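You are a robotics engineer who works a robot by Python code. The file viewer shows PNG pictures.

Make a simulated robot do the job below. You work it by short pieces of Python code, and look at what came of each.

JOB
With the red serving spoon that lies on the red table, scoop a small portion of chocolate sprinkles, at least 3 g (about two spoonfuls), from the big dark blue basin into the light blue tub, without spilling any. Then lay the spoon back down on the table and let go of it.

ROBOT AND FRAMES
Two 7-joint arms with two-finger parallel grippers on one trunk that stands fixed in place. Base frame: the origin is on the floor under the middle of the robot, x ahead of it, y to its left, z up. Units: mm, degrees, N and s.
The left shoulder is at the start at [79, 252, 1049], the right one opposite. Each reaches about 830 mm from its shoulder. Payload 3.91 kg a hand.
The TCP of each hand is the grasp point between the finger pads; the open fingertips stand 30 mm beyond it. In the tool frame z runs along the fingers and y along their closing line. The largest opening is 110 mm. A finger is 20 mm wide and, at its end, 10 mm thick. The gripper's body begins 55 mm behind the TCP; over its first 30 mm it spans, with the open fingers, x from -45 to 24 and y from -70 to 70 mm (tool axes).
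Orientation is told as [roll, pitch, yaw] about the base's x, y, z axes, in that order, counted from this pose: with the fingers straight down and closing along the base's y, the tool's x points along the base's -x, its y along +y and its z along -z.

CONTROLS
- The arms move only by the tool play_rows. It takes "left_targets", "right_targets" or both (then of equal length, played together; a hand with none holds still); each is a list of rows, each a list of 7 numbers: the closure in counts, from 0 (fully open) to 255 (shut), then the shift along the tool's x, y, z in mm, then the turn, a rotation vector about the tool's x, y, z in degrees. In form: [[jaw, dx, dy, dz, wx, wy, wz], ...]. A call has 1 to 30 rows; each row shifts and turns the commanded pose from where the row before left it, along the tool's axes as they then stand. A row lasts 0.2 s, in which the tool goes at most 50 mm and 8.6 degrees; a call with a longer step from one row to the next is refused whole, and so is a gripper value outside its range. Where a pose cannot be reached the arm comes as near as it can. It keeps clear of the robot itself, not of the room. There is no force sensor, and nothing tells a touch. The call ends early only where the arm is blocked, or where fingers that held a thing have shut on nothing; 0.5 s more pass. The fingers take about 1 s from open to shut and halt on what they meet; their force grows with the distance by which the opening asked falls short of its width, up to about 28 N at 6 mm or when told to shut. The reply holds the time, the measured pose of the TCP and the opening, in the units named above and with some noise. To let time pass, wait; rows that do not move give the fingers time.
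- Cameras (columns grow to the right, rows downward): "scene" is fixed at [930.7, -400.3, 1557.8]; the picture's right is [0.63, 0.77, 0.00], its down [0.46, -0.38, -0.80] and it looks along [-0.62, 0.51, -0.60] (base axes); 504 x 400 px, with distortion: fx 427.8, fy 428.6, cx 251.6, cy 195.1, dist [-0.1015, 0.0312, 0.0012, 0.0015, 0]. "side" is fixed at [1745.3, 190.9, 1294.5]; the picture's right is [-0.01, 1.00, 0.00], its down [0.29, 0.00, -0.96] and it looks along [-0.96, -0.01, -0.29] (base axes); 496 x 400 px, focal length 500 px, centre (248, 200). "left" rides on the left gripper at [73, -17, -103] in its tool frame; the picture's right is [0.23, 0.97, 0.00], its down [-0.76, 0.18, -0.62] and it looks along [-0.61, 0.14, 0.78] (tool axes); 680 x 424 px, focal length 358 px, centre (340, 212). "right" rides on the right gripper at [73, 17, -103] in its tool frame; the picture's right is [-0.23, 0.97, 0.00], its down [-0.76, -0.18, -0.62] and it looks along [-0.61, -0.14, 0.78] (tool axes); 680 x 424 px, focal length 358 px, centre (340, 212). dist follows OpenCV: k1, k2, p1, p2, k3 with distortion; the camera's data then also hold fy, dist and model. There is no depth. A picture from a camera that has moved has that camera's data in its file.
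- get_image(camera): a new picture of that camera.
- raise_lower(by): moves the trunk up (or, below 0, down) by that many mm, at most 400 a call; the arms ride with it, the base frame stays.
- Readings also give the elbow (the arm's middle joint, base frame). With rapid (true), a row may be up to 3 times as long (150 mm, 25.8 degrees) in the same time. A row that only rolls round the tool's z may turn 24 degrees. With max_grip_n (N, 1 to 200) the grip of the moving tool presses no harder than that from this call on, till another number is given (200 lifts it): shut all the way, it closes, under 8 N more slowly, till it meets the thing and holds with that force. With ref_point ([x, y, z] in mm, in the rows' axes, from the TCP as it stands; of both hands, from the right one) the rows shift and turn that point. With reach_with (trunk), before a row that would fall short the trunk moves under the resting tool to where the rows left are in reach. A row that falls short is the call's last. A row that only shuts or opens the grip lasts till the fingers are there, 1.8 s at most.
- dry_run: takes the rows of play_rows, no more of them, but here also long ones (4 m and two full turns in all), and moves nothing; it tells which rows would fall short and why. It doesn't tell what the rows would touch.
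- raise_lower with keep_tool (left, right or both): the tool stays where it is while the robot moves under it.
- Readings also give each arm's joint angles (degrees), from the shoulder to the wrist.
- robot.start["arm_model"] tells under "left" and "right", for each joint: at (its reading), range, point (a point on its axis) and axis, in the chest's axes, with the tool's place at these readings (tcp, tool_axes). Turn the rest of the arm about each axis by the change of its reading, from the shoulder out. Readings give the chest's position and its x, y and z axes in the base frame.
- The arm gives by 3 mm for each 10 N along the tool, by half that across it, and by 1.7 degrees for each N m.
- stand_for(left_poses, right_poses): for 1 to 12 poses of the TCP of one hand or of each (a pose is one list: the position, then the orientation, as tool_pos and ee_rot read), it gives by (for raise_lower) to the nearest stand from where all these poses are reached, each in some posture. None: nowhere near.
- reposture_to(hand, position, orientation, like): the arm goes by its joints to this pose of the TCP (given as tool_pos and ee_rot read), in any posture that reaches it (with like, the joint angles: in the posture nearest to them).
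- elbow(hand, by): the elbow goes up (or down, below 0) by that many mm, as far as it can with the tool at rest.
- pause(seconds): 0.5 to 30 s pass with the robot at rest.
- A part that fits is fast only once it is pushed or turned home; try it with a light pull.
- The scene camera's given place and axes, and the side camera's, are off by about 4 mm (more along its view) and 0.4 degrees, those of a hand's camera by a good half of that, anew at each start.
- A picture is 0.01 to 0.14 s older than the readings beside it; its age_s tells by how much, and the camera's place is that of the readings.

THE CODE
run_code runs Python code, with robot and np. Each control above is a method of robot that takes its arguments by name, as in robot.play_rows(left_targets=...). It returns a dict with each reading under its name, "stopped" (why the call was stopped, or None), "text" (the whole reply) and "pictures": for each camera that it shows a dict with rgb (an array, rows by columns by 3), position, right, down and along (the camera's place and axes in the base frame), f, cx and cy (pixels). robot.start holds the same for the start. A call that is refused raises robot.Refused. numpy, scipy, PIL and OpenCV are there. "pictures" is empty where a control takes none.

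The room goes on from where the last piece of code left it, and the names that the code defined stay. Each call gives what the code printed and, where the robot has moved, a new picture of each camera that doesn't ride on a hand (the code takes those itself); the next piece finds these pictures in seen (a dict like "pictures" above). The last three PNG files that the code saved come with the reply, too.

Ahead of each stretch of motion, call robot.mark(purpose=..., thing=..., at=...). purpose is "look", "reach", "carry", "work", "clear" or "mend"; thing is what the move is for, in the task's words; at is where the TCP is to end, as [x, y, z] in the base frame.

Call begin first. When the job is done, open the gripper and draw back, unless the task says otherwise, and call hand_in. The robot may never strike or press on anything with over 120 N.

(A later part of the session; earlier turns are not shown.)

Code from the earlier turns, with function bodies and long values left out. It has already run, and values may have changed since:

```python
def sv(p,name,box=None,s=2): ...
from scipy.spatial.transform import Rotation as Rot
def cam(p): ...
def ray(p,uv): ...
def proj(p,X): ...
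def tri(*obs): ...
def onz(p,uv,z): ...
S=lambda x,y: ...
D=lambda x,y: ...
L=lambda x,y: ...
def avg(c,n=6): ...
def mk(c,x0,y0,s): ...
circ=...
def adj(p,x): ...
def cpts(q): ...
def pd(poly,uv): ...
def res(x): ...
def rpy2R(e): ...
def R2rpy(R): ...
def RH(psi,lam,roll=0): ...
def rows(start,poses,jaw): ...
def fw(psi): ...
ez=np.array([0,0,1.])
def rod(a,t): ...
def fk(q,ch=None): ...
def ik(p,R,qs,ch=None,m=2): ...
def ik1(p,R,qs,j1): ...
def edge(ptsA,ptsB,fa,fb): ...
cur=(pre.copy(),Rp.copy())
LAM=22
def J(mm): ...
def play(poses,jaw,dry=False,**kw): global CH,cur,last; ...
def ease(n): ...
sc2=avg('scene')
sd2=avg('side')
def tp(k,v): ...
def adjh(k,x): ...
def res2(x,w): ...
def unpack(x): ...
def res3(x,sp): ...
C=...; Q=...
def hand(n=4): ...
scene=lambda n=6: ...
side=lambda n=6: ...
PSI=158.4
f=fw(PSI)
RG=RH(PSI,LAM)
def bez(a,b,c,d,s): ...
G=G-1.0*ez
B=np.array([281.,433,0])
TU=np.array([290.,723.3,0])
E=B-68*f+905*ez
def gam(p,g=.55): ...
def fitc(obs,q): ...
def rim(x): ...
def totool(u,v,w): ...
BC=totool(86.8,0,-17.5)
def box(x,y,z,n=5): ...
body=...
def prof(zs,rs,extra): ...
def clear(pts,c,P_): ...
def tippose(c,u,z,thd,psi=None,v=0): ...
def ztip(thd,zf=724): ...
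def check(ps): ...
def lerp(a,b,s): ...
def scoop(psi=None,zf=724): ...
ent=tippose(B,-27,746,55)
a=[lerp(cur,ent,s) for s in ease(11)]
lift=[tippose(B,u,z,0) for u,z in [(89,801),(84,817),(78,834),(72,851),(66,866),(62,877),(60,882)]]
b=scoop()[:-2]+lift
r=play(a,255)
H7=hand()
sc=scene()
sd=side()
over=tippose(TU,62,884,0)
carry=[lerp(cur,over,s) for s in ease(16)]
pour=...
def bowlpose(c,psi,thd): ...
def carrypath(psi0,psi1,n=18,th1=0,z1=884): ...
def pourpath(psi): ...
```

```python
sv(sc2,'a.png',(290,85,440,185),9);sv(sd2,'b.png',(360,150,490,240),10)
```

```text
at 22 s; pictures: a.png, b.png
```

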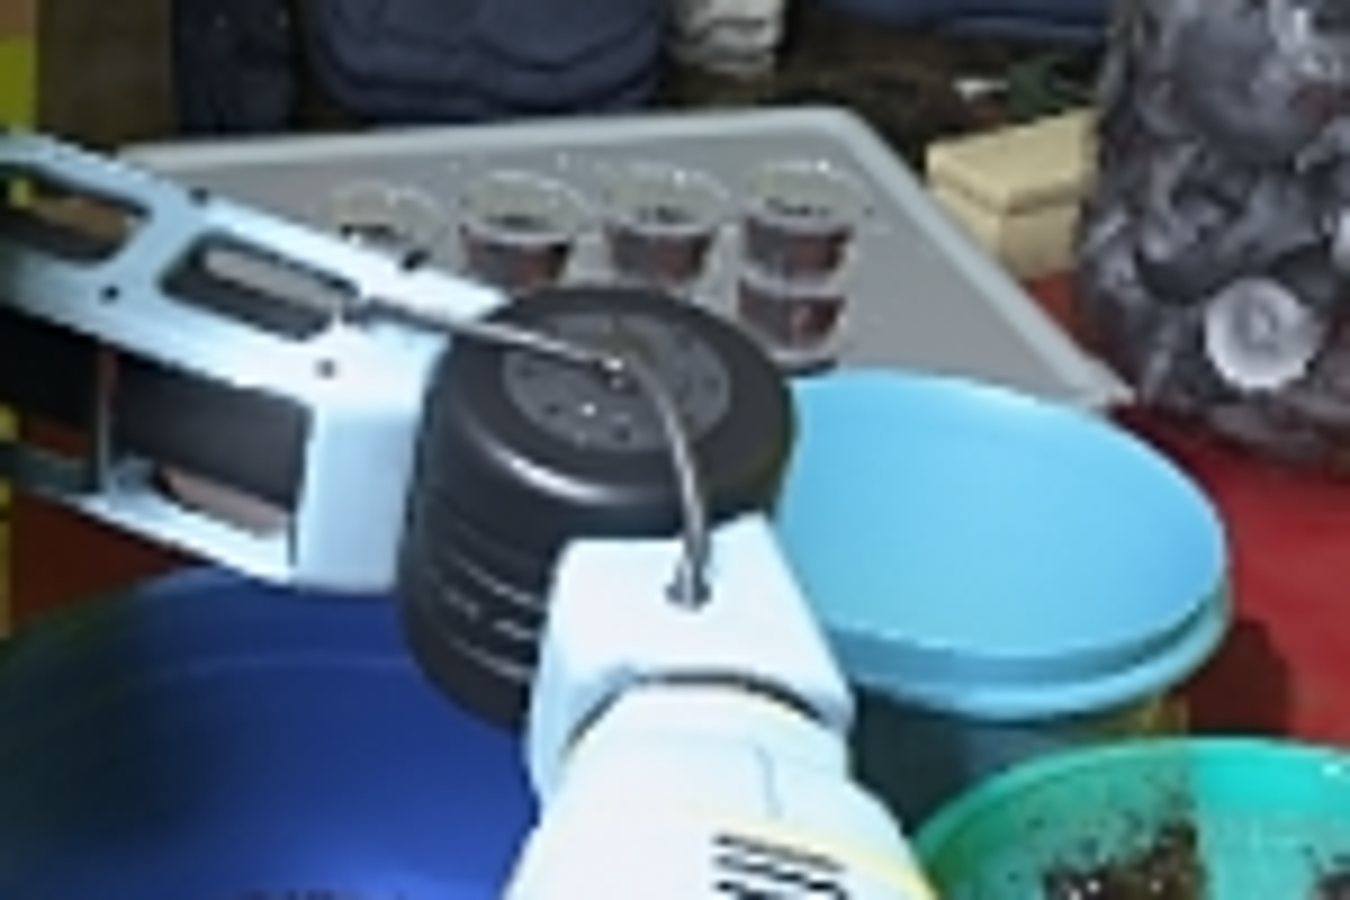

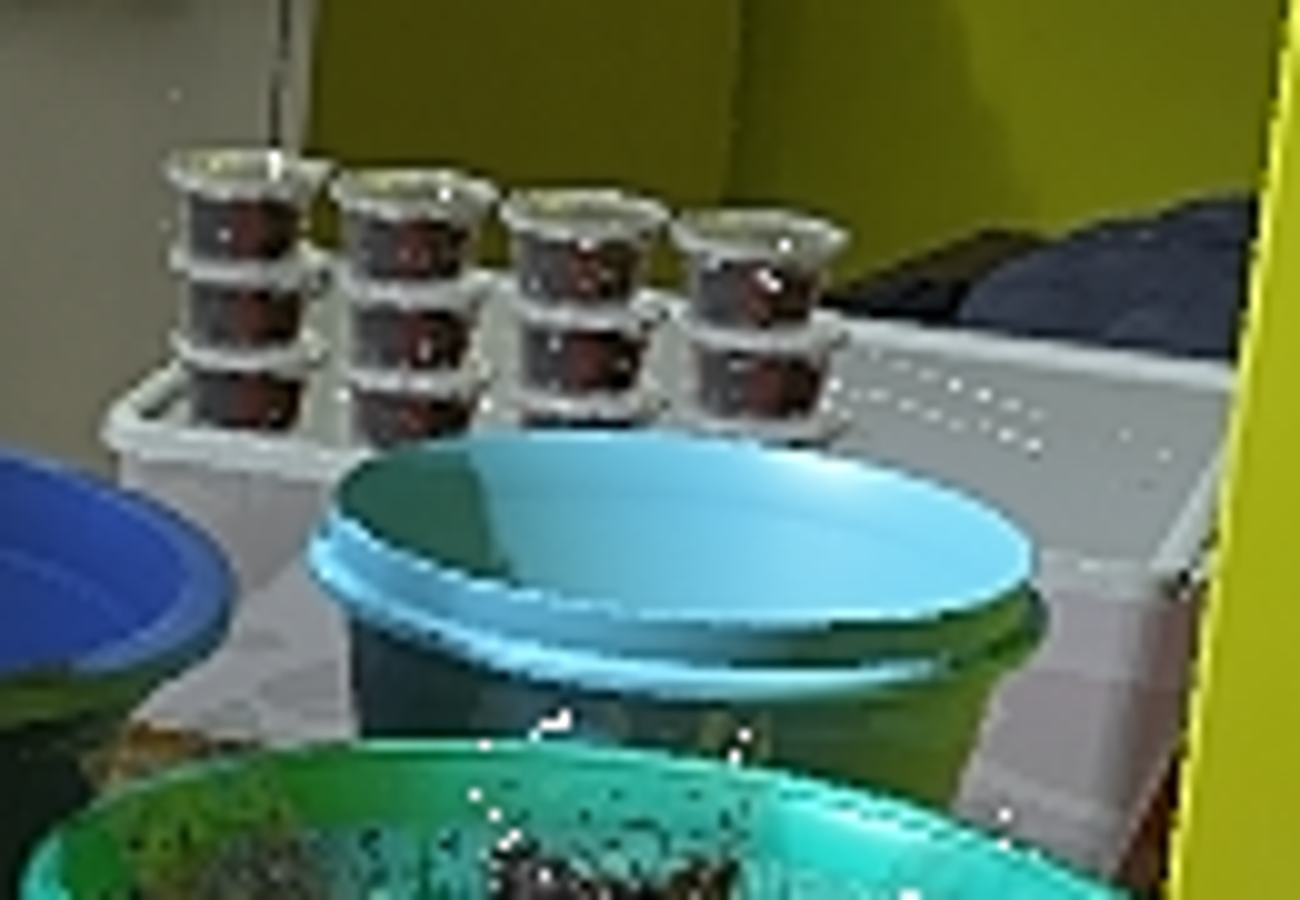

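```python
s9=mk(C['scene'],290,85,9);d10=mk(C['side'],360,150,10)
CUP=np.array([tri(s9(*a),d10(*b))[0] for a,b in [((378,212),(245,168)),((518,203),(410,188)),((660,195),(580,208)),((800,190),(757,228))]]);print(CUP)
def bp(c,psi,thd,roll):
    R=RH(psi,LAM-thd);ax=R@RG.T@f;R=Rot.from_rotvec(-ax*np.radians(roll)).as_matrix()@R
    return (np.array(c,float)-R@BC,R)
PS2=180
def pourpath(psi=PS2,tm=34,rm=78):
    ff=fw(psi);out=[]
    for z,t,ro in [(882,.03,0),(876,.13,0),(868,.28,.02),(860,.44,.06),(852,.6,.13),(845,.75,.22),(840,.87,.32),(836,.95,.42),(834,1,.52),(834,1,.62),(835,1,.72),(837,1,.82),(839,1,.91),(840,1,.97),(841,1,1),(841,1,1)]:
        out.append(bp(TU+(25-10*t)*ff+np.array([0,10*ro,z]),psi,t*tm,ro*rm))
    return out
cp=carrypath(PSI,PS2,14);pp=pourpath();check(cp[4:]+pp);play(cp+pp,255,dry=True)
q=np.array(last['left_joint angles'])
for p,R in (cp+pp)[1::2]:
    q,e=ik(p,R,q);print(p.round(),'tilt',round(np.degrees(np.arccos((R@RG.T@ez)[2]))),q.round(),round(e,1),fk(q)[2][3].round(),fk(q)[2][5].round())
```

```text
[[ 83.35 639.37 916.04]
 [110.57 687.66 915.55]
 [140.34 735.01 915.95]
 [170.42 782.28 916.09]]
[360. 501. 902.] tip [244. 520. 885.] pitch 0 [np.float64(50.6), np.float64(24.7), np.float64(35.3), np.float64(84.3)]
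[366. 536. 903.] tip [249. 548. 886.] pitch 0 [np.float64(32.2), np.float64(28.6), np.float64(25.5), np.float64(88.0)]
[370. 573. 903.] tip [253. 579. 886.] pitch 0 [np.float64(25.0), np.float64(35.5), np.float64(26.7), np.float64(97.2)]
[371. 609. 904.] tip [254. 610. 887.] pitch 0 [np.float64(20.2), np.float64(35.0), np.float64(29.5), np.float64(99.4)]
[370. 641. 904.] tip [254. 641. 887.] pitch 0 [np.float64(20.9), np.float64(29.7), np.float64(19.2), np.float64(95.5)]
[367. 669. 903.] tip [250. 669. 886.] pitch 0 [np.float64(35.2), np.float64(25.7), np.float64(18.7), np.float64(94.0)]
[363. 692. 903.] tip [246. 692. 886.] pitch 0 [np.float64(49.7), np.float64(23.7), np.float64(22.6), np.float64(91.3)]
[357. 709. 902.] tip [241. 709. 885.] pitch 0 [np.float64(55.1), np.float64(22.9), np.float64(31.8), np.float64(88.8)]
[353. 720. 902.] tip [236. 720. 885.] pitch 0 [np.float64(53.8), np.float64(20.9), np.float64(38.2), np.float64(86.9)]
[352. 723. 902.] tip [235. 723. 884.] pitch 0 [np.float64(52.5), np.float64(20.2), np.float64(40.5), np.float64(86.1)]
[352. 723. 901.] tip [235. 723. 882.] pitch 1 [np.float64(51.6), np.float64(20.7), np.float64(39.8), np.float64(86.6)]
[351. 723. 900.] tip [236. 723. 874.] pitch 4 [np.float64(49.4), np.float64(22.9), np.float64(38.1), np.float64(88.7)]
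[351. 723. 900.] tip [238. 723. 864.] pitch 10 [np.float64(48.2), np.float64(26.7), np.float64(36.2), np.float64(92.1)]
[349. 722. 899.] tip [240. 724. 853.] pitch 15 [np.float64(48.7), np.float64(29.2), np.float64(34.9), np.float64(94.0)]
[346. 722. 898.] tip [243. 725. 842.] pitch 20 [np.float64(49.5), np.float64(30.6), np.float64(33.9), np.float64(88.9)]
[344. 720. 897.] tip [245. 725. 832.] pitch 25 [np.float64(50.5), np.float64(32.5), np.float64(33.4), np.float64(78.4)]
[341. 719. 897.] tip [247. 726. 826.] pitch 30 [np.float64(51.1), np.float64(34.5), np.float64(33.5), np.float64(65.5)]
[340. 718. 895.] tip [249. 727. 820.] pitch 32 [np.float64(51.4), np.float64(35.3), np.float64(33.2), np.float64(52.5)]
[340. 717. 894.] tip [250. 728. 817.] pitch 34 [np.float64(51.4), np.float64(36.3), np.float64(33.2), np.float64(41.0)]
[340. 716. 892.] tip [250. 729. 817.] pitch 34 [np.float64(51.1), np.float64(36.2), np.float64(32.7), np.float64(30.5)]
[342. 716. 892.] tip [250. 730. 818.] pitch 34 [np.float64(51.0), np.float64(37.2), np.float64(32.7), np.float64(21.6)]
[343. 716. 892.] tip [250. 731. 820.] pitch 34 [np.float64(51.0), np.float64(39.3), np.float64(33.3), np.float64(13.6)]
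[344. 716. 892.] tip [250. 732. 822.] pitch 34 [np.float64(51.1), np.float64(41.4), np.float64(34.2), np.float64(7.7)]
[345. 716. 892.] tip [250. 733. 823.] pitch 34 [np.float64(51.1), np.float64(42.7), np.float64(34.8), np.float64(3.2)]
[345. 716. 893.] tip [250. 733. 824.] pitch 34 [np.float64(51.2), np.float64(43.8), np.float64(35.4), np.float64(1.8)]
[345. 716. 893.] tip [250. 733. 824.] pitch 34 [np.float64(51.2), np.float64(43.8), np.float64(35.4), np.float64(1.8)]
n 30 max step 36.8 8.8
every row is in reach
[340. 427. 900.] tilt 0 [ 152.   81. -117.  122.  103. -110.   22.] 0.0 [ 152.  577. 1075.] [ 407.  404. 1076.]
[353. 471. 901.] tilt 0 [ 152.   84. -116.  114.  101. -112.   18.] 0.0 [ 140.  580. 1068.] [ 422.  455. 1078.]
[366. 536. 903.] tilt 0 [ 163.   85. -128.  101.   98. -113.   10.] 0.0 [ 132.  581. 1070.] [ 436.  529. 1079.]
[371. 609. 904.] tilt 0 [ 164.   84. -130.   86.   94. -113.   -0.] 0.0 [ 135.  581. 1072.] [ 443.  607. 1080.]
[367. 669. 903.] tilt 0 [ 154.   83. -120.   73.   89. -113.  -12.] 0.0 [ 143.  580. 1070.] [ 438.  669. 1079.]
[357. 709. 902.] tilt 0 [ 153.   82. -121.   63.   86. -111.  -21.] 0.0 [ 149.  578. 1072.] [ 429.  709. 1078.]
[352. 723. 902.] tilt 0 [ 153.   82. -121.   60.   86. -111.  -24.] 0.0 [ 151.  578. 1072.] [ 423.  723. 1078.]
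[351. 723. 900.] tilt 4 [ 152.   85. -116.   63.   84. -109.  -23.] 0.0 [ 135.  581. 1065.] [ 409.  723. 1081.]
[349. 722. 899.] tilt 16 [ 132.   93.  -92.   75.   81. -103.  -17.] 0.0 [  91.  586. 1050.] [ 372.  708. 1087.]
[344. 720. 897.] tilt 30 [133. 102. -92.  92.  73. -92.  -5.] 0.0 [  41.  584. 1041.] [ 335.  668. 1080.]
[340. 718. 895.] tilt 45 [132. 106. -95. 104.  59. -87.  13.] 0.0 [  16.  580. 1036.] [ 321.  623. 1058.]
[340. 716. 892.] tilt 57 [130. 104. -98. 109.  44. -90.  29.] 0.0 [  25.  582. 1038.] [ 334.  585. 1029.]
[343. 716. 892.] tilt 69 [112.  99. -89. 110.  34. -98.  45.] 0.0 [  57.  586. 1054.] [358. 557. 996.]
[345. 716. 892.] tilt 78 [  86.   95.  -69.  107.   28. -105.   55.] 0.0 [  86.  586. 1057.] [379. 545. 968.]
[345. 716. 893.] tilt 80 [ 20. 108. -18. 107.  42. -97.  71.] 0.0 [ 128.  571. 1134.] [383. 544. 963.]
at 22 s; pictures: scene, side
```

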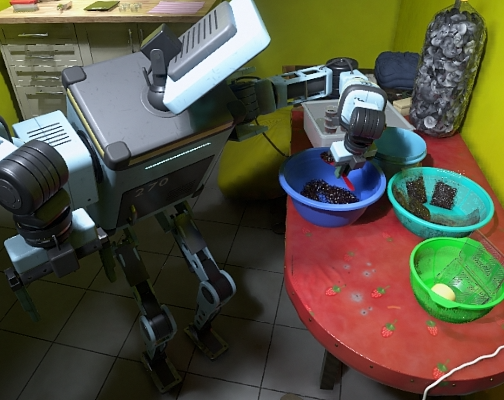

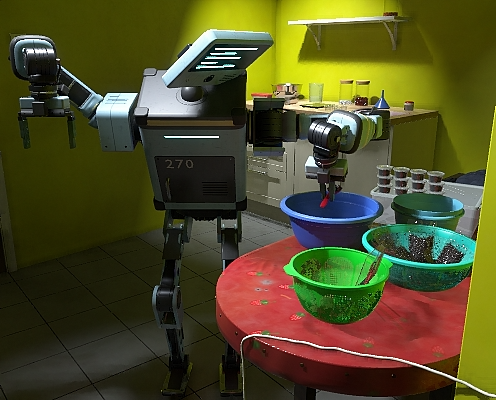

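```python
cp=carrypath(PSI,PS2,20)
t=play(cp,255,dry=True)
if 'short' not in t:
    robot.mark(purpose='carry',thing='spoonful of chocolate sprinkles to the light blue tub',at=cp[-1][0].tolist())
    play(cp,255)
H8=hand();sv(gam(H8,.7),'a.png',None,2);sc=scene();sv(gam(sc,.8),'c.png',(270,100,450,240),7)
```

```text
n 20 max step 25.8 2.6
every row is in reach
n 20 max step 25.8 2.6
stopped None t 26.5 pos [352.2 724.2 902.8] err [0.4 0.9 1.3] [-0.08  0.1   0.19] open 12.0 [142.2, 82.0, -108.0, 59.7, 82.6, -112.5, -24.8] [151.3, 577.1, 1067.5]
at 26 s; pictures: scene, side, a.png, c.png
```

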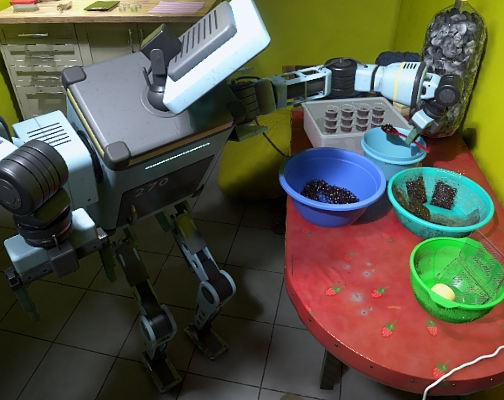

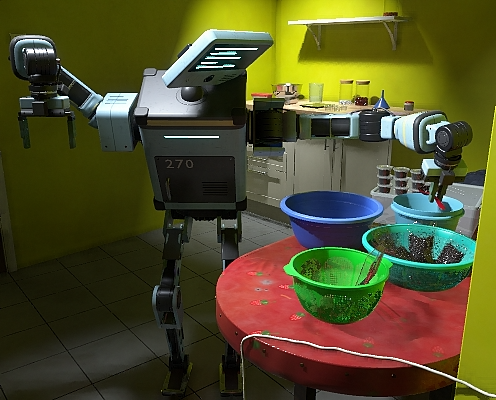

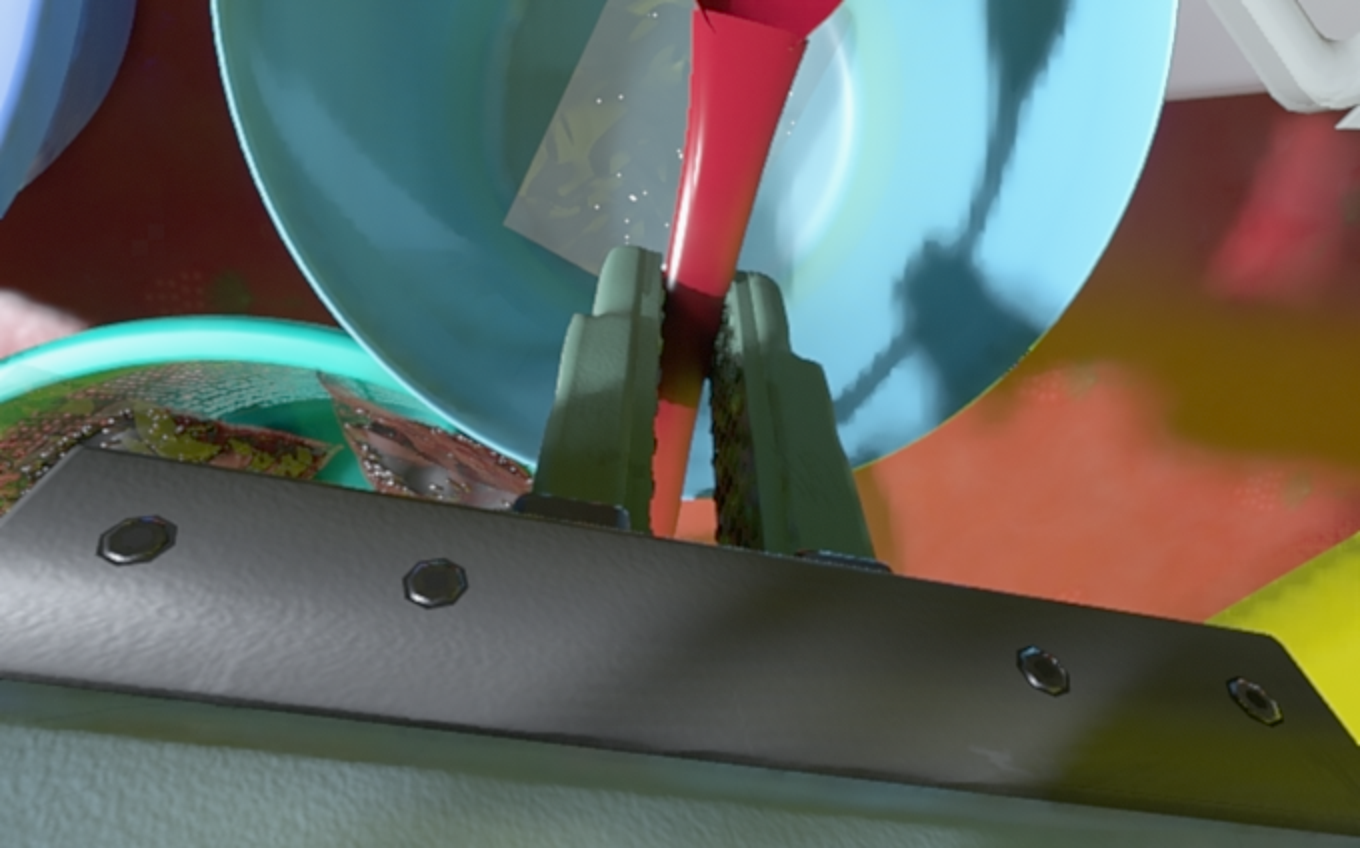

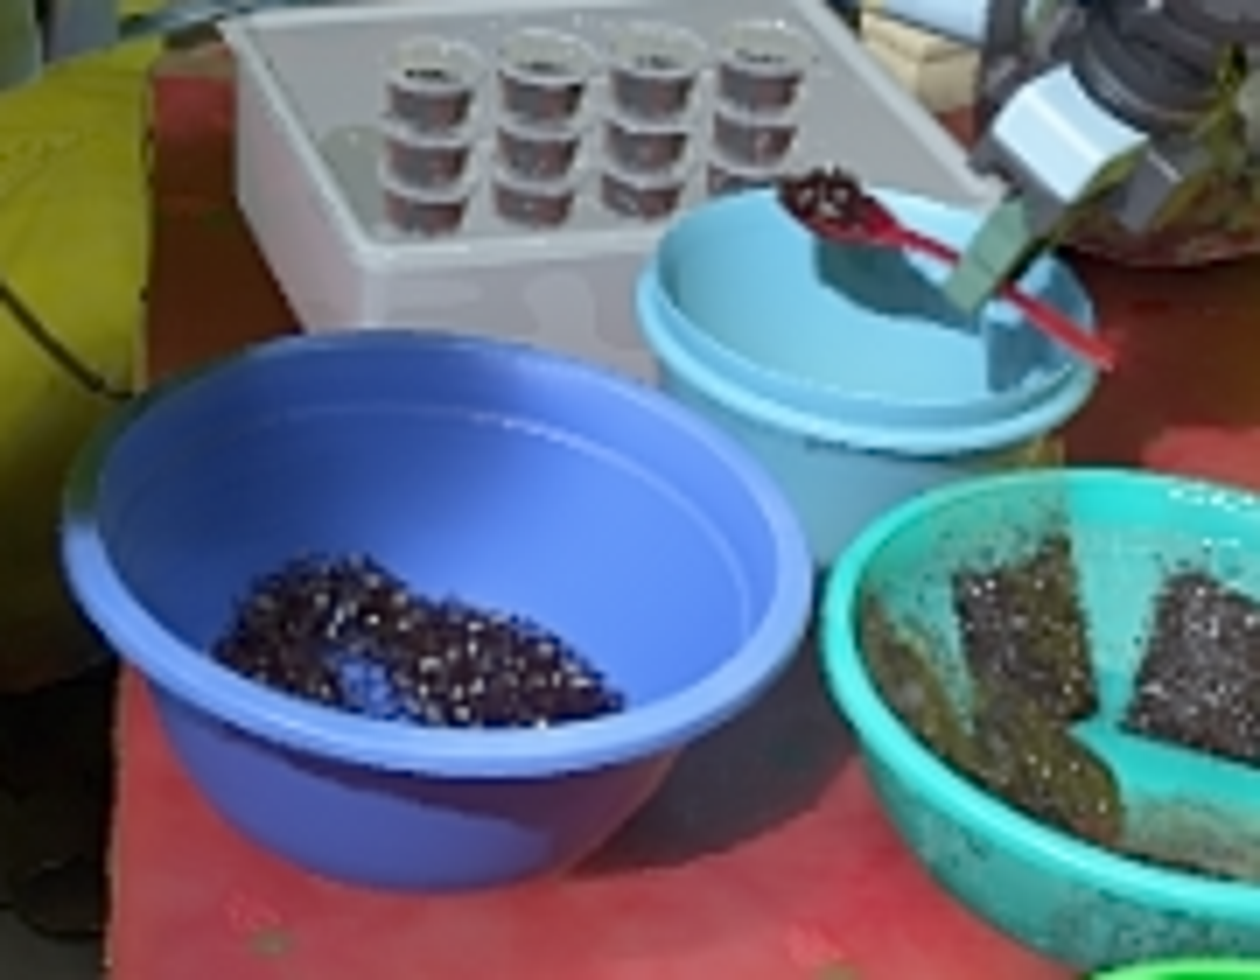

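```python
C['h8']=H8;F2=mk('h8',0,0,2)
print(fitc(circ['t_rim']+[F2(*q) for q in [(213,0),(228,110),(270,220),(345,330),(440,415),(520,462),(870,465),(960,412),(1050,328),(1120,215),(1160,110),(1177,0)]],Q['t_rim']))
def pourpath(psi=PS2,tm=40,rm=74):
    ff=fw(psi);out=[]
    for z,t,ro in [(882,.03,0),(876,.11,0),(867,.24,.01),(858,.38,.04),(850,.52,.09),(843,.65,.16),(838,.77,.24),(835,.87,.33),(834,.94,.42),(835,.98,.52),(838,1,.62),(842,1,.71),(846,1,.80),(850,1,.88),(853,1,.95),(855,1,.99),(855,1,1),(855,1,1)]:
        out.append(bp(TU+(25-13*t)*ff+np.array([0,10*ro,z]),psi,t*tm,ro*rm))
    return out
pp=pourpath();check(pp)
def cupclear(ps):
    m=1e9
    for p,R in ps:
        X=p+body@R.T
        for c in CUP: m=min(m,np.hypot(np.clip(np.linalg.norm((X-c)[:,:2],axis=1)-30,0,None),np.clip(X[:,2]-c[2],0,None)).min())
    return m
print('cups',cupclear(pp))
play(pp+[pp[8],pp[2],cp[10],cp[0],ent,(E,RG),(G+100*ez,RG),(G,RG)],255,dry=True)
```

```text
(array([292.51, 722.41, 856.12, 100.08]), np.float64(1.4339602218842264))
[352. 723. 901.] tip [235. 723. 882.] pitch 1 [np.float64(51.6), np.float64(21.1), np.float64(39.8), np.float64(87.0)]
[352. 723. 900.] tip [236. 723. 874.] pitch 4 [np.float64(49.5), np.float64(23.0), np.float64(37.9), np.float64(88.7)]
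[351. 723. 899.] tip [238. 723. 862.] pitch 10 [np.float64(48.3), np.float64(26.2), np.float64(35.6), np.float64(91.5)]
[349. 723. 898.] tip [241. 724. 851.] pitch 15 [np.float64(48.9), np.float64(27.8), np.float64(33.9), np.float64(93.9)]
[347. 722. 897.] tip [243. 724. 840.] pitch 21 [np.float64(50.1), np.float64(29.6), np.float64(33.1), np.float64(91.5)]
[344. 721. 896.] tip [246. 725. 830.] pitch 26 [np.float64(51.4), np.float64(31.7), np.float64(32.8), np.float64(84.6)]
[341. 720. 897.] tip [249. 726. 823.] pitch 31 [np.float64(52.7), np.float64(34.9), np.float64(33.4), np.float64(74.9)]
[338. 719. 898.] tip [251. 726. 818.] pitch 35 [np.float64(53.8), np.float64(38.7), np.float64(34.4), np.float64(65.3)]
[337. 718. 899.] tip [253. 727. 816.] pitch 38 [np.float64(54.6), np.float64(42.3), np.float64(35.7), np.float64(57.1)]
[336. 718. 900.] tip [254. 728. 816.] pitch 39 [np.float64(54.8), np.float64(45.6), np.float64(37.0), np.float64(49.4)]
[337. 717. 903.] tip [255. 729. 819.] pitch 40 [np.float64(55.1), np.float64(49.6), np.float64(39.0), np.float64(43.4)]
[338. 717. 906.] tip [255. 730. 823.] pitch 40 [np.float64(55.3), np.float64(53.3), np.float64(41.2), np.float64(38.9)]
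[339. 716. 909.] tip [255. 731. 827.] pitch 40 [np.float64(55.6), np.float64(57.1), np.float64(43.7), np.float64(34.7)]
[340. 716. 911.] tip [255. 732. 831.] pitch 40 [np.float64(55.9), np.float64(60.6), np.float64(46.7), np.float64(31.5)]
[341. 716. 913.] tip [255. 732. 834.] pitch 40 [np.float64(56.2), np.float64(62.5), np.float64(49.2), np.float64(27.7)]
[341. 716. 915.] tip [255. 733. 836.] pitch 40 [np.float64(56.4), np.float64(63.8), np.float64(51.0), np.float64(24.3)]
[341. 716. 914.] tip [255. 733. 836.] pitch 40 [np.float64(56.4), np.float64(63.8), np.float64(51.1), np.float64(22.9)]
[341. 716. 914.] tip [255. 733. 836.] pitch 40 [np.float64(56.4), np.float64(63.8), np.float64(51.1), np.float64(22.9)]
cups 80.49587756417925
n 26 max step 315.9 55.0
every row is in reach
at 26 s; pictures: scene, side
```

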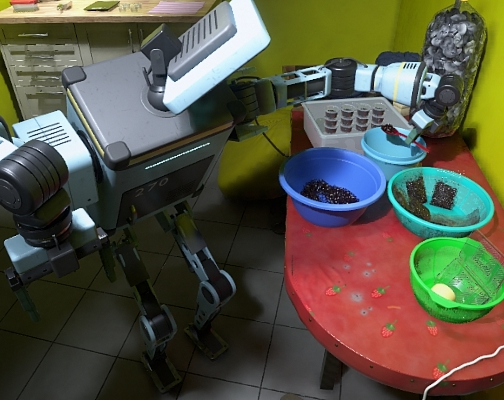

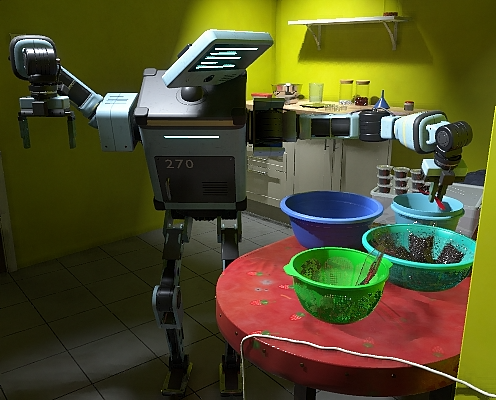

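```python
robot.mark(purpose='work',thing='tip the chocolate sprinkles into the light blue tub',at=pp[-1][0].tolist())
play(pp,255)
H9=hand();sv(gam(H9,.7),'a.png',None,2);sc=scene();sv(gam(sc,.8),'c.png',(270,70,480,240),6);sd=side();sv(gam(sd,.8),'b.png',(300,100,496,260),6)
```

```text
n 18 max step 3.1 7.8
stopped None t 30.2 pos [341.1 716.2 915.8] err [-0.29 -0.28  1.31] [-0.03  0.15  0.05] open 12.0 [136.4, 98.4, -110.6, 110.4, 24.8, -105.5, 50.2] [60.8, 583.4, 1034.6]
at 30 s; pictures: scene, side, a.png, c.png, b.png
```

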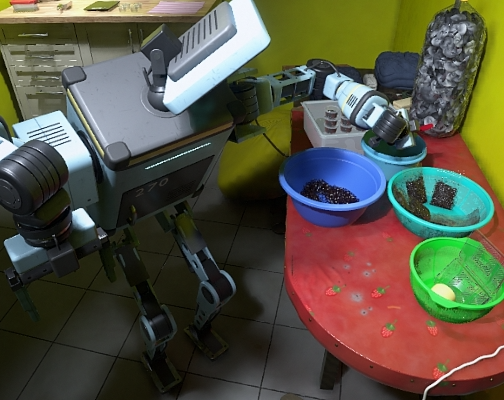

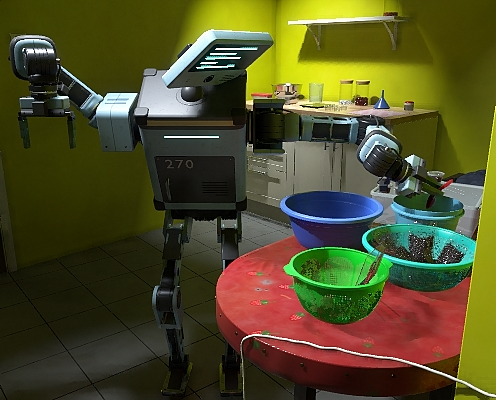

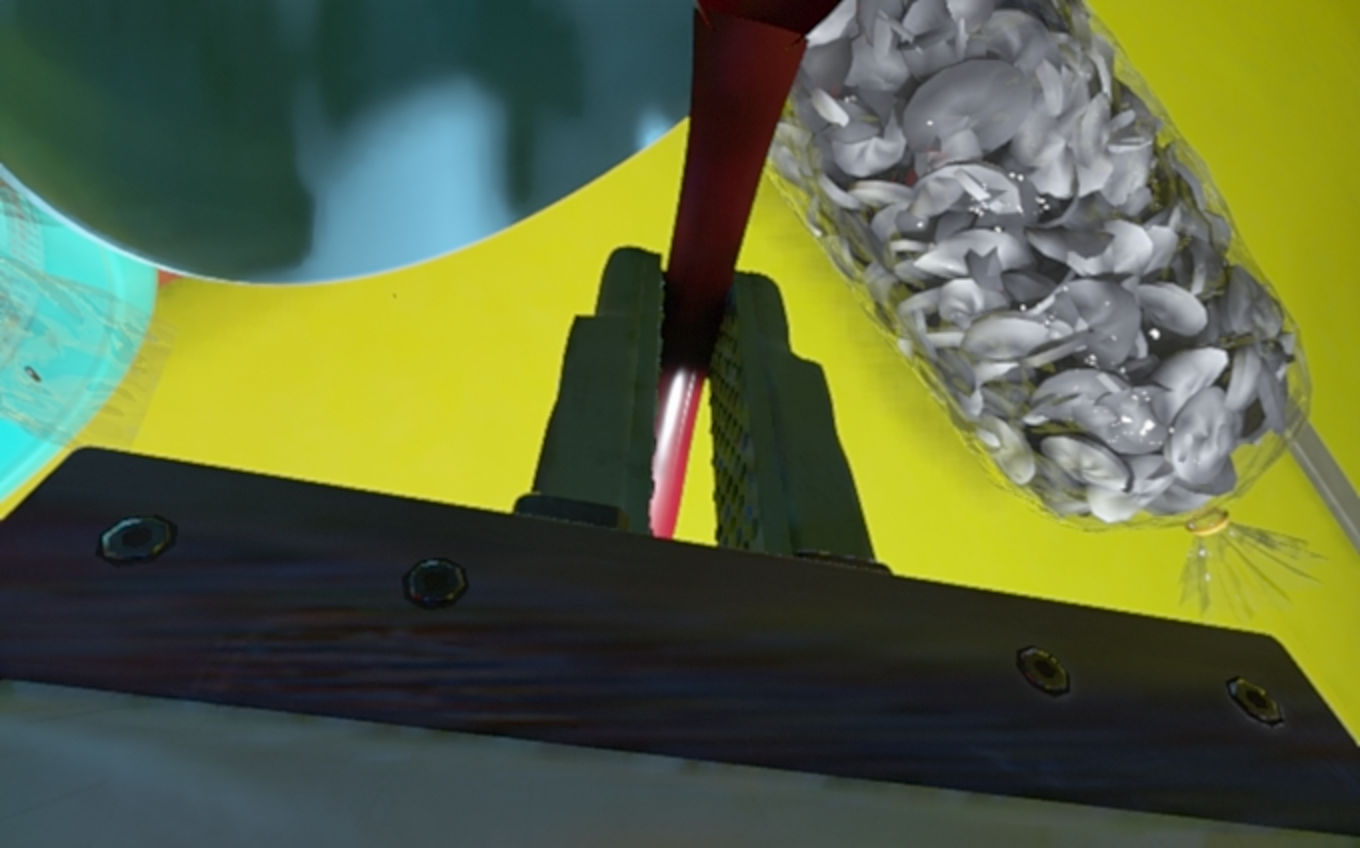

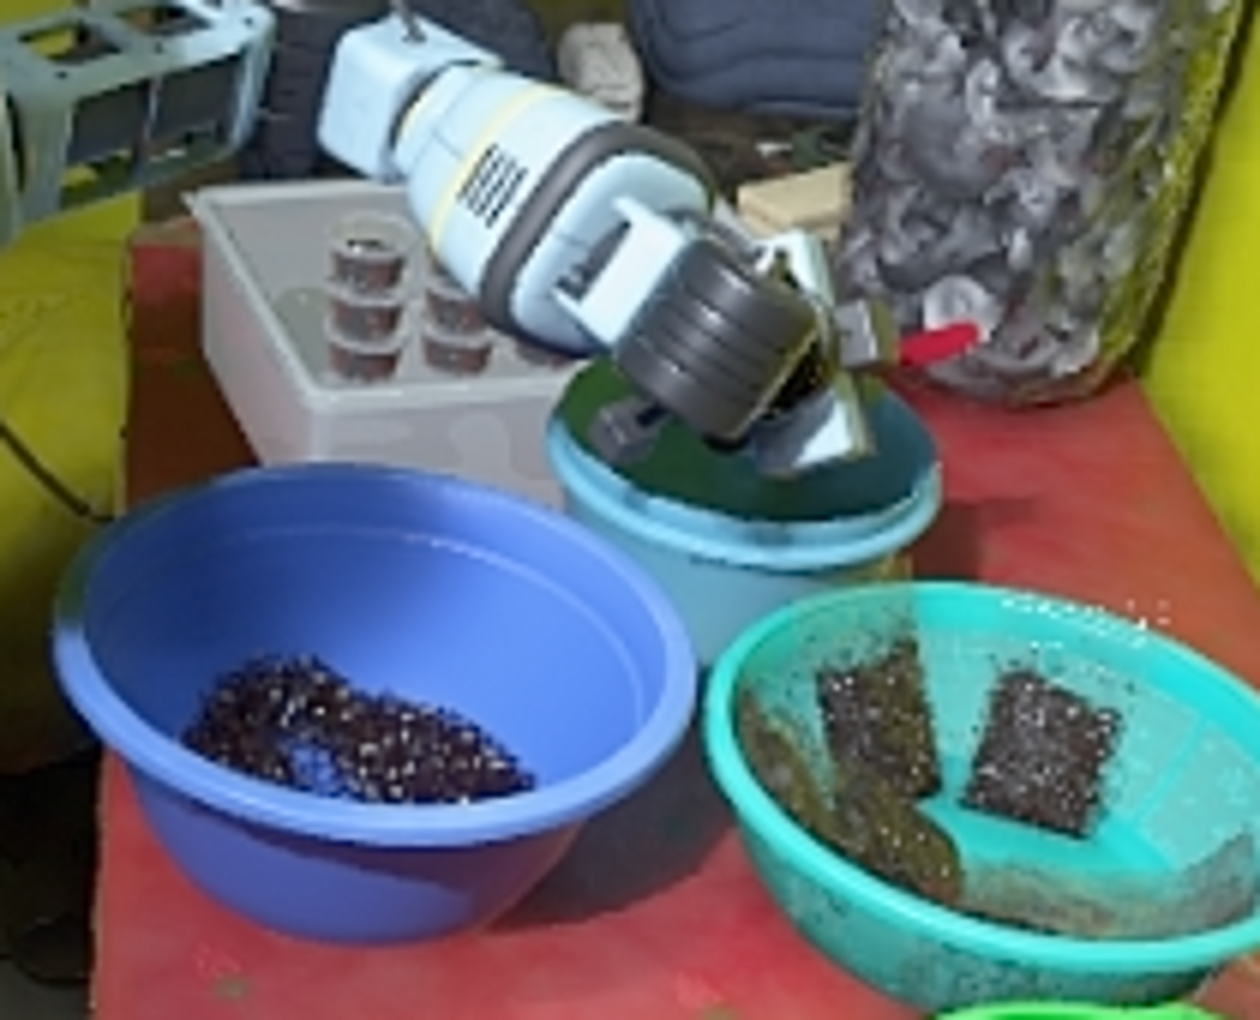

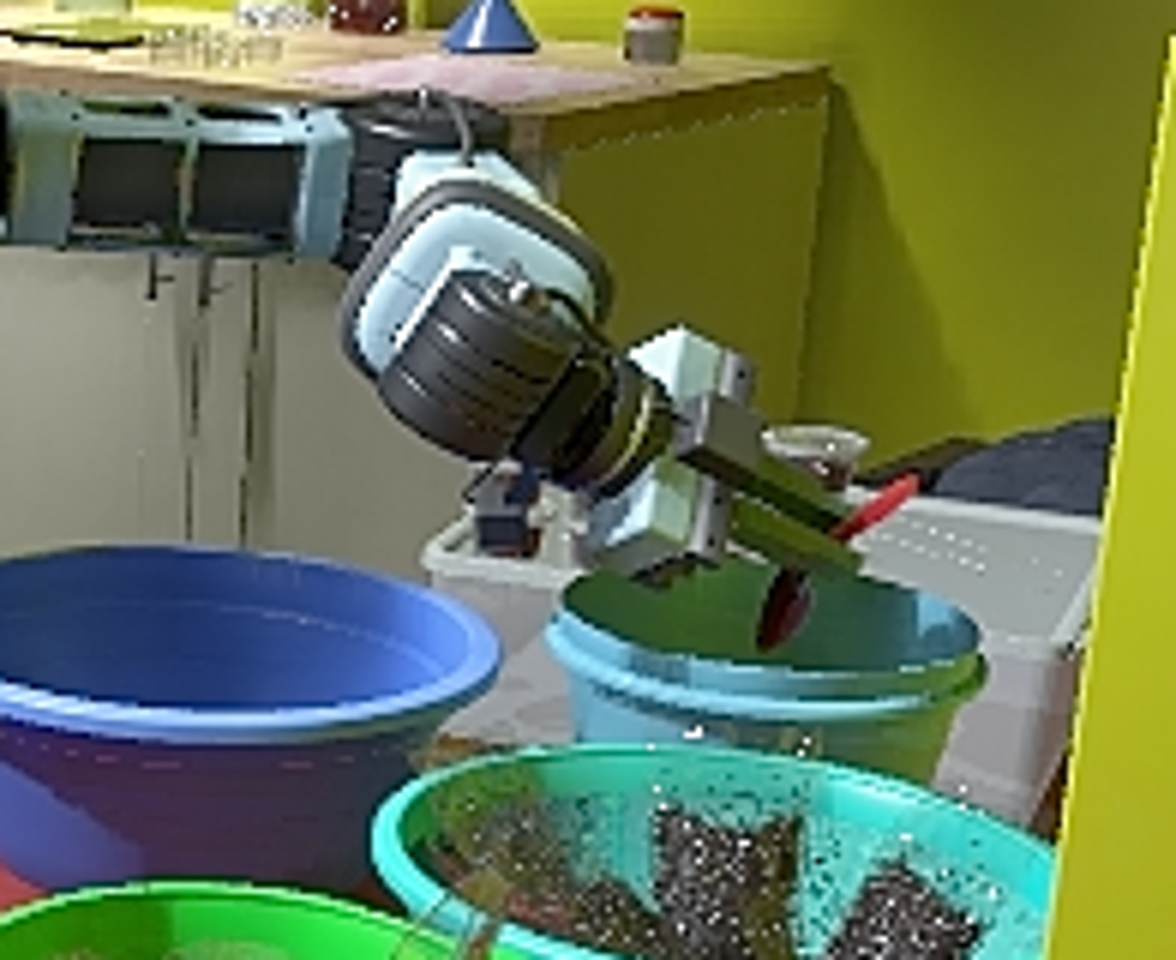

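```python
sd=side(12);sv(gam(sd,.5),'b.png',(415,183,450,215),24)
```

```text
at 30 s; pictures: b.png
```

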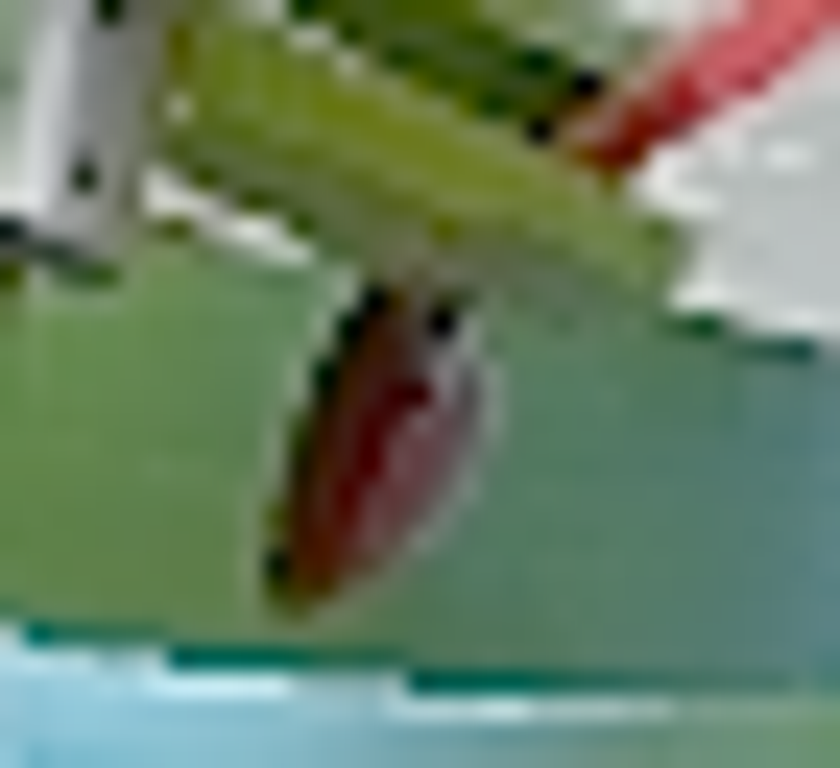

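```python
def unpour(n=13,end=(252,692,886),t1=3):
    c0_=cur[0]+cur[1]@BC;c1_=np.array(end,float);out=[]
    t=np.arange(1,n+1)/n;ss=.35*t+.65*ease(n)
    for s in ss: out.append(bp(c0_+(c1_-c0_)*np.array([s,s**2,s]),PS2,40+(t1-40)*s,74*(1-s)))
    return out
up=unpour(14);check(up[::2]+up[-1:]);t=play(up,255,dry=True)
if 'short' not in t:
    robot.mark(purpose='carry',thing='red serving spoon back to the dark blue basin',at=up[-1][0].tolist())
    play(up,255)
    H10=hand();sv(gam(H10,.7),'a.png',None,2);sc=scene();sv(gam(sc,.8),'c.png',(330,100,450,200),9)
```

```text
[341. 717. 915.] tip [254. 733. 837.] pitch 39 [np.float64(55.6), np.float64(63.5), np.float64(50.3), np.float64(27.8)]
[341. 717. 915.] tip [249. 732. 843.] pitch 34 [np.float64(53.2), np.float64(61.1), np.float64(48.4), np.float64(35.9)]
[341. 716. 916.] tip [243. 729. 851.] pitch 28 [np.float64(49.9), np.float64(55.8), np.float64(47.0), np.float64(50.7)]
[341. 712. 915.] tip [237. 723. 860.] pitch 21 [np.float64(46.4), np.float64(50.2), np.float64(46.8), np.float64(70.1)]
[340. 707. 914.] tip [231. 714. 869.] pitch 15 [np.float64(42.1), np.float64(42.5), np.float64(46.3), np.float64(88.1)]
[339. 700. 911.] tip [226. 703. 877.] pitch 9 [np.float64(38.3), np.float64(34.5), np.float64(43.9), np.float64(97.6)]
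[338. 694. 909.] tip [223. 695. 883.] pitch 4 [np.float64(36.3), np.float64(29.1), np.float64(40.4), np.float64(93.6)]
[338. 692. 908.] tip [222. 692. 885.] pitch 3 [np.float64(35.8), np.float64(27.5), np.float64(39.1), np.float64(90.5)]
n 14 max step 3.7 7.8
every row is in reach
n 14 max step 3.7 7.8
stopped None t 33.6 pos [337.7 691.8 907.8] err [-0.07 -0.2  -0.22] [-0.1  0.4  0. ] open 12.0 [139.9, 89.0, -100.4, 74.1, 83.0, -115.0, -16.5] [115.0, 583.3, 1052.4]
at 34 s; pictures: scene, side, a.png, c.png
```

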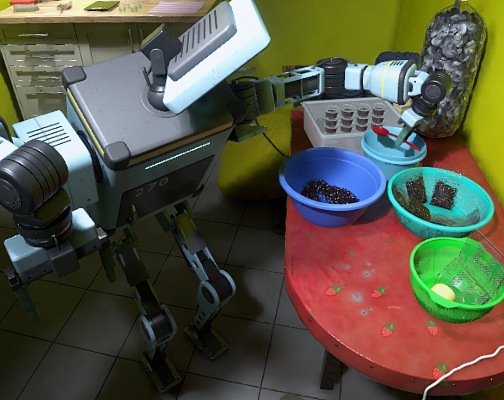

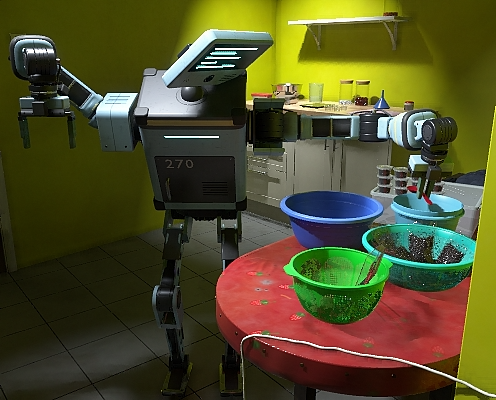

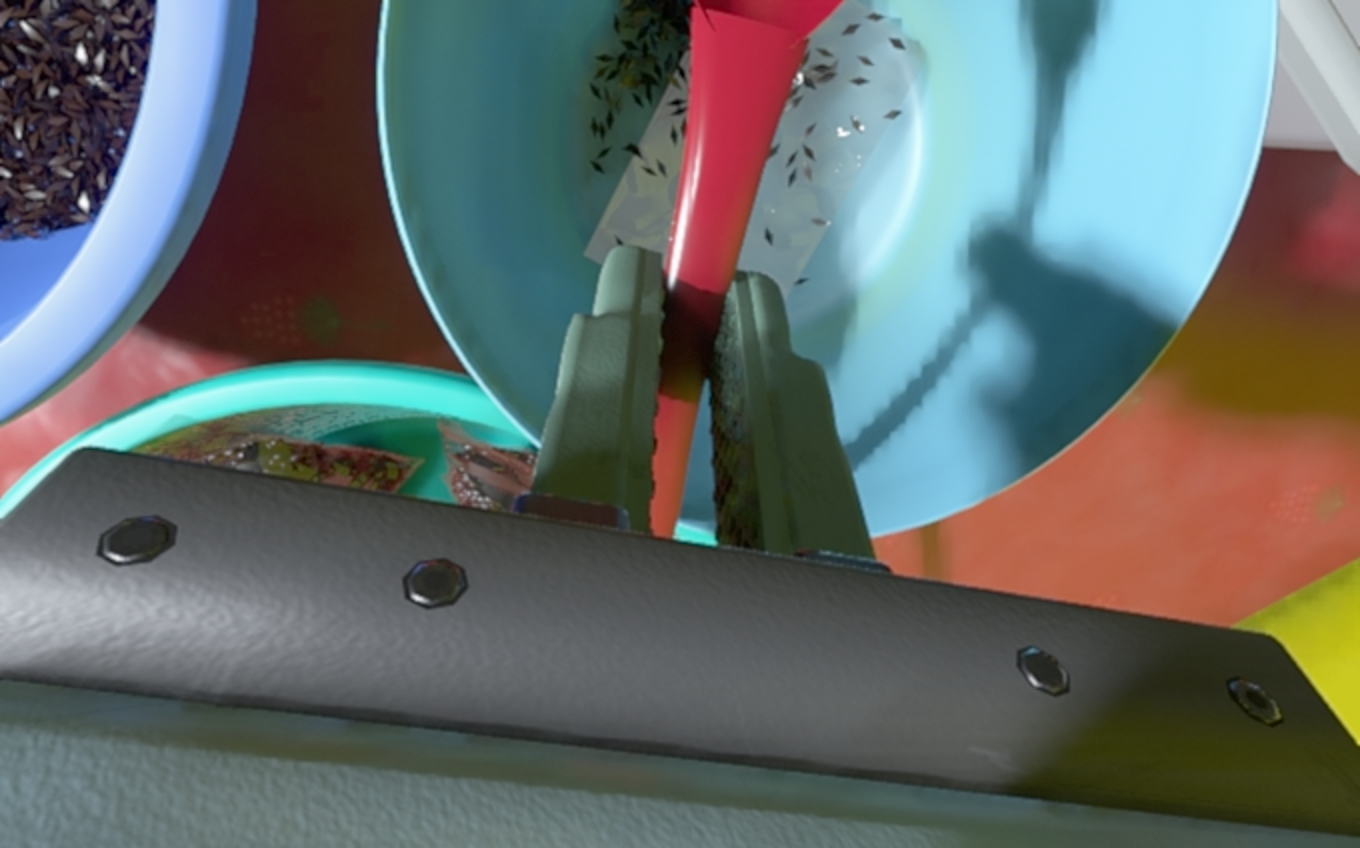

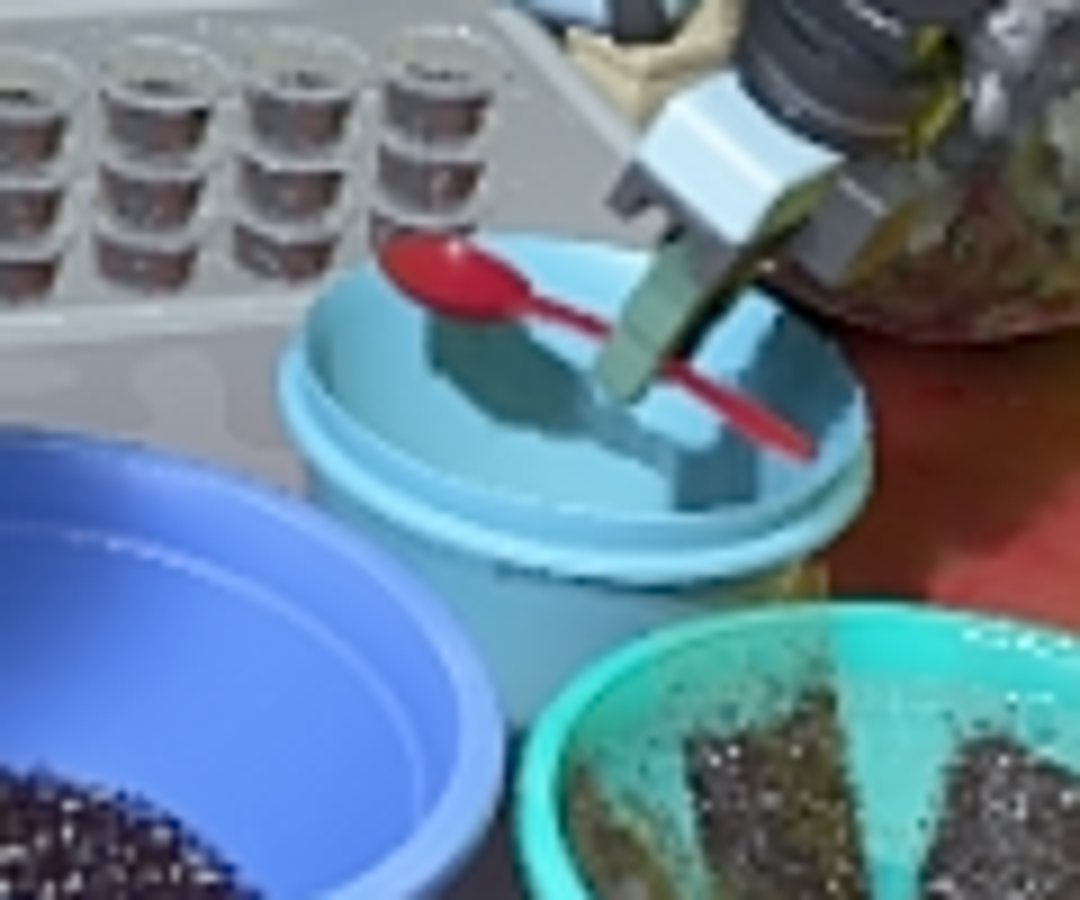

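```python
sv(gam(H10,.6),'a.png',(280,0,480,160),7)
PSB=190
ent2=tippose(B,-27,746,55,PSB)
def back(ent,psi,n=17,t0=3):
    p0=cur[0];out=[]
    for s in ease(n):
        p=bez(p0,p0+np.array([30,-90,30]),ent[0]+np.array([5,25,115]),ent[0],s)
        thd=t0+(55-t0)*(.25*s+.75*s**3)
        out.append((p,RH(PS2+(psi-PS2)*s,LAM-thd)))
    return out
bk=back(ent2,PSB);check(bk)
lift2=[tippose(B,u,z,0,PSB+(180-PSB)*w,v) for u,z,w,v in [(89,801,0,0),(83,817,.1,-1),(75,834,.3,-3),(67,851,.55,-7),(59,866,.8,-12),(53,877,.95,-17),(50,882,1,-20)]]
b2=scoop(PSB)[:-2]+lift2;check(b2[-9:])
play(bk+b2[1::2],255,dry=True)
q=np.array(last['left_joint angles'])
for p,R in (bk+b2)[1::3]:
    q,e=ik(p,R,q);print(p.round(),q.round(),round(e,1),fk(q)[2][3].round(),fk(q)[2][5].round())
```

```text
[339. 689. 909.] tip [223. 689. 886.] pitch 3 [np.float64(35.6), np.float64(28.4), np.float64(37.6), np.float64(91.8)]
[341. 682. 911.] tip [225. 681. 887.] pitch 3 [np.float64(34.8), np.float64(31.6), np.float64(34.1), np.float64(95.6)]
[345. 669. 915.] tip [229. 667. 890.] pitch 4 [np.float64(32.7), np.float64(37.7), np.float64(32.0), np.float64(101.8)]
[349. 652. 920.] tip [234. 649. 893.] pitch 5 [np.float64(30.2), np.float64(43.1), np.float64(35.5), np.float64(109.7)]
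[353. 632. 925.] tip [238. 628. 896.] pitch 6 [np.float64(30.5), np.float64(49.4), np.float64(40.7), np.float64(117.2)]
[356. 608. 930.] tip [243. 603. 898.] pitch 8 [np.float64(36.6), np.float64(54.6), np.float64(49.7), np.float64(124.0)]
[359. 583. 933.] tip [247. 576. 897.] pitch 10 [np.float64(40.0), np.float64(62.1), np.float64(57.5), np.float64(131.2)]
[361. 558. 935.] tip [251. 549. 893.] pitch 13 [np.float64(40.9), np.float64(61.5), np.float64(57.5), np.float64(137.8)]
[362. 533. 933.] tip [256. 523. 884.] pitch 16 [np.float64(48.2), np.float64(63.3), np.float64(56.0), np.float64(137.9)]
[363. 510. 927.] tip [261. 499. 870.] pitch 21 [np.float64(59.5), np.float64(63.6), np.float64(52.4), np.float64(135.6)]
[363. 491. 918.] tip [267. 479. 851.] pitch 26 [np.float64(71.4), np.float64(59.1), np.float64(48.7), np.float64(126.0)]
[362. 475. 906.] tip [274. 463. 829.] pitch 33 [np.float64(79.1), np.float64(52.3), np.float64(43.9), np.float64(114.3)]
[362. 463. 892.] tip [283. 451. 805.] pitch 39 [np.float64(76.4), np.float64(44.5), np.float64(39.1), np.float64(102.7)]
[361. 455. 877.] tip [291. 444. 782.] pitch 45 [np.float64(57.5), np.float64(37.1), np.float64(36.0), np.float64(92.6)]
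[360. 450. 864.] tip [300. 440. 763.] pitch 50 [np.float64(39.2), np.float64(32.1), np.float64(34.7), np.float64(85.4)]
[360. 448. 855.] tip [305. 438. 751.] pitch 54 [np.float64(26.8), np.float64(29.4), np.float64(33.4), np.float64(80.7)]
[360. 447. 852.] tip [308. 438. 746.] pitch 55 [np.float64(22.3), np.float64(27.6), np.float64(32.5), np.float64(76.9)]
[300. 436. 794.] tip [185. 416. 775.] pitch 1 [np.float64(17.0), np.float64(26.4), np.float64(40.4), np.float64(28.7)]
[305. 437. 804.] tip [189. 417. 787.] pitch 0 [np.float64(25.2), np.float64(26.5), np.float64(50.4), np.float64(26.9)]
[308. 438. 818.] tip [193. 418. 801.] pitch 0 [np.float64(34.6), np.float64(28.2), np.float64(64.4), np.float64(28.3)]
[314. 439. 834.] tip [199. 421. 817.] pitch 0 [np.float64(46.5), np.float64(29.2), np.float64(80.4), np.float64(28.9)]
[322. 441. 851.] tip [206. 427. 834.] pitch 0 [np.float64(60.3), np.float64(28.1), np.float64(81.9), np.float64(35.8)]
[330. 444. 868.] tip [214. 435. 851.] pitch 0 [np.float64(74.3), np.float64(27.1), np.float64(79.6), np.float64(49.3)]
[338. 447. 883.] tip [222. 443. 866.] pitch 0 [np.float64(83.5), np.float64(21.0), np.float64(76.1), np.float64(63.7)]
[345. 451. 894.] tip [228. 450. 877.] pitch 0 [np.float64(90.2), np.float64(21.0), np.float64(73.2), np.float64(74.7)]
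[348. 453. 899.] tip [231. 453. 882.] pitch 0 [np.float64(93.0), np.float64(23.3), np.float64(70.6), np.float64(79.9)]
n 30 max step 37.8 8.0
left hand would fall short: row 4, 5 (row 4: joint 1, 6 at its end (1 is at the shoulder); short by 18.0 mm and 1.0 degrees; another posture of the arm reaches the last pose; with reach_with the robot looks for a place from which the rows are in reach)
[341. 682. 911.] [ 27. 108. -11.  77. 107. -96. -16.] 0.0 [ 119.  570. 1145.] [ 401.  682. 1092.]
[353. 632. 925.] [ 33. 111. -14.  87. 110. -94.  -5.] 0.0 [ 108.  566. 1160.] [ 405.  634. 1108.]
[361. 558. 935.] [ 42. 114. -17. 103. 113. -87.  10.] 0.0 [  88.  561. 1177.] [ 392.  560. 1122.]
[363. 491. 918.] [ 52. 117. -27. 122. 108. -69.  26.] 0.0 [  58.  555. 1190.] [ 348.  489. 1108.]
[361. 455. 877.] [ 61. 118. -44. 139.  79. -47.  50.] 0.0 [  31.  555. 1183.] [ 288.  443. 1052.]
[360. 447. 852.] [104. 110. -84. 142.  60. -55.  52.] 8.6 [  -3.  575. 1081.] [ 266.  438. 1012.]
[349. 445. 830.] [109. 110. -92. 142.  58. -55.  52.] 9.5 [  -6.  575. 1070.] [261. 439. 993.]
[329. 441. 820.] [116. 110. -97. 142.  66. -64.  48.] 6.3 [  -4.  576. 1056.] [264. 436. 997.]
[308. 438. 809.] [118. 109. -99. 142.  71. -71.  46.] 1.8 [   1.  577. 1052.] [267. 432. 994.]
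[294. 435. 797.] [116. 105. -99. 140.  76. -76.  46.] 0.0 [  18.  581. 1051.] [281. 433. 986.]
[294. 435. 785.] [116.  99. -99. 132.  85. -83.  44.] 0.0 [  58.  586. 1047.] [320. 440. 973.]
[298. 436. 787.] [116.  92. -99. 125.  94. -91.  42.] 0.0 [  94.  586. 1043.] [359. 447. 967.]
[308. 438. 818.] [117.  90. -95. 122.  99. -98.  42.] 0.0 [ 106.  585. 1044.] [379. 450. 994.]
[330. 444. 868.] [ 150.   87. -119.  119.  103. -106.   37.] 0.0 [ 123.  583. 1056.] [ 401.  450. 1044.]
[348. 453. 899.] [ 152.   84. -116.  115.  105. -110.   32.] 0.0 [ 138.  581. 1067.] [ 419.  453. 1075.]
at 34 s; pictures: scene, side, a.png
```

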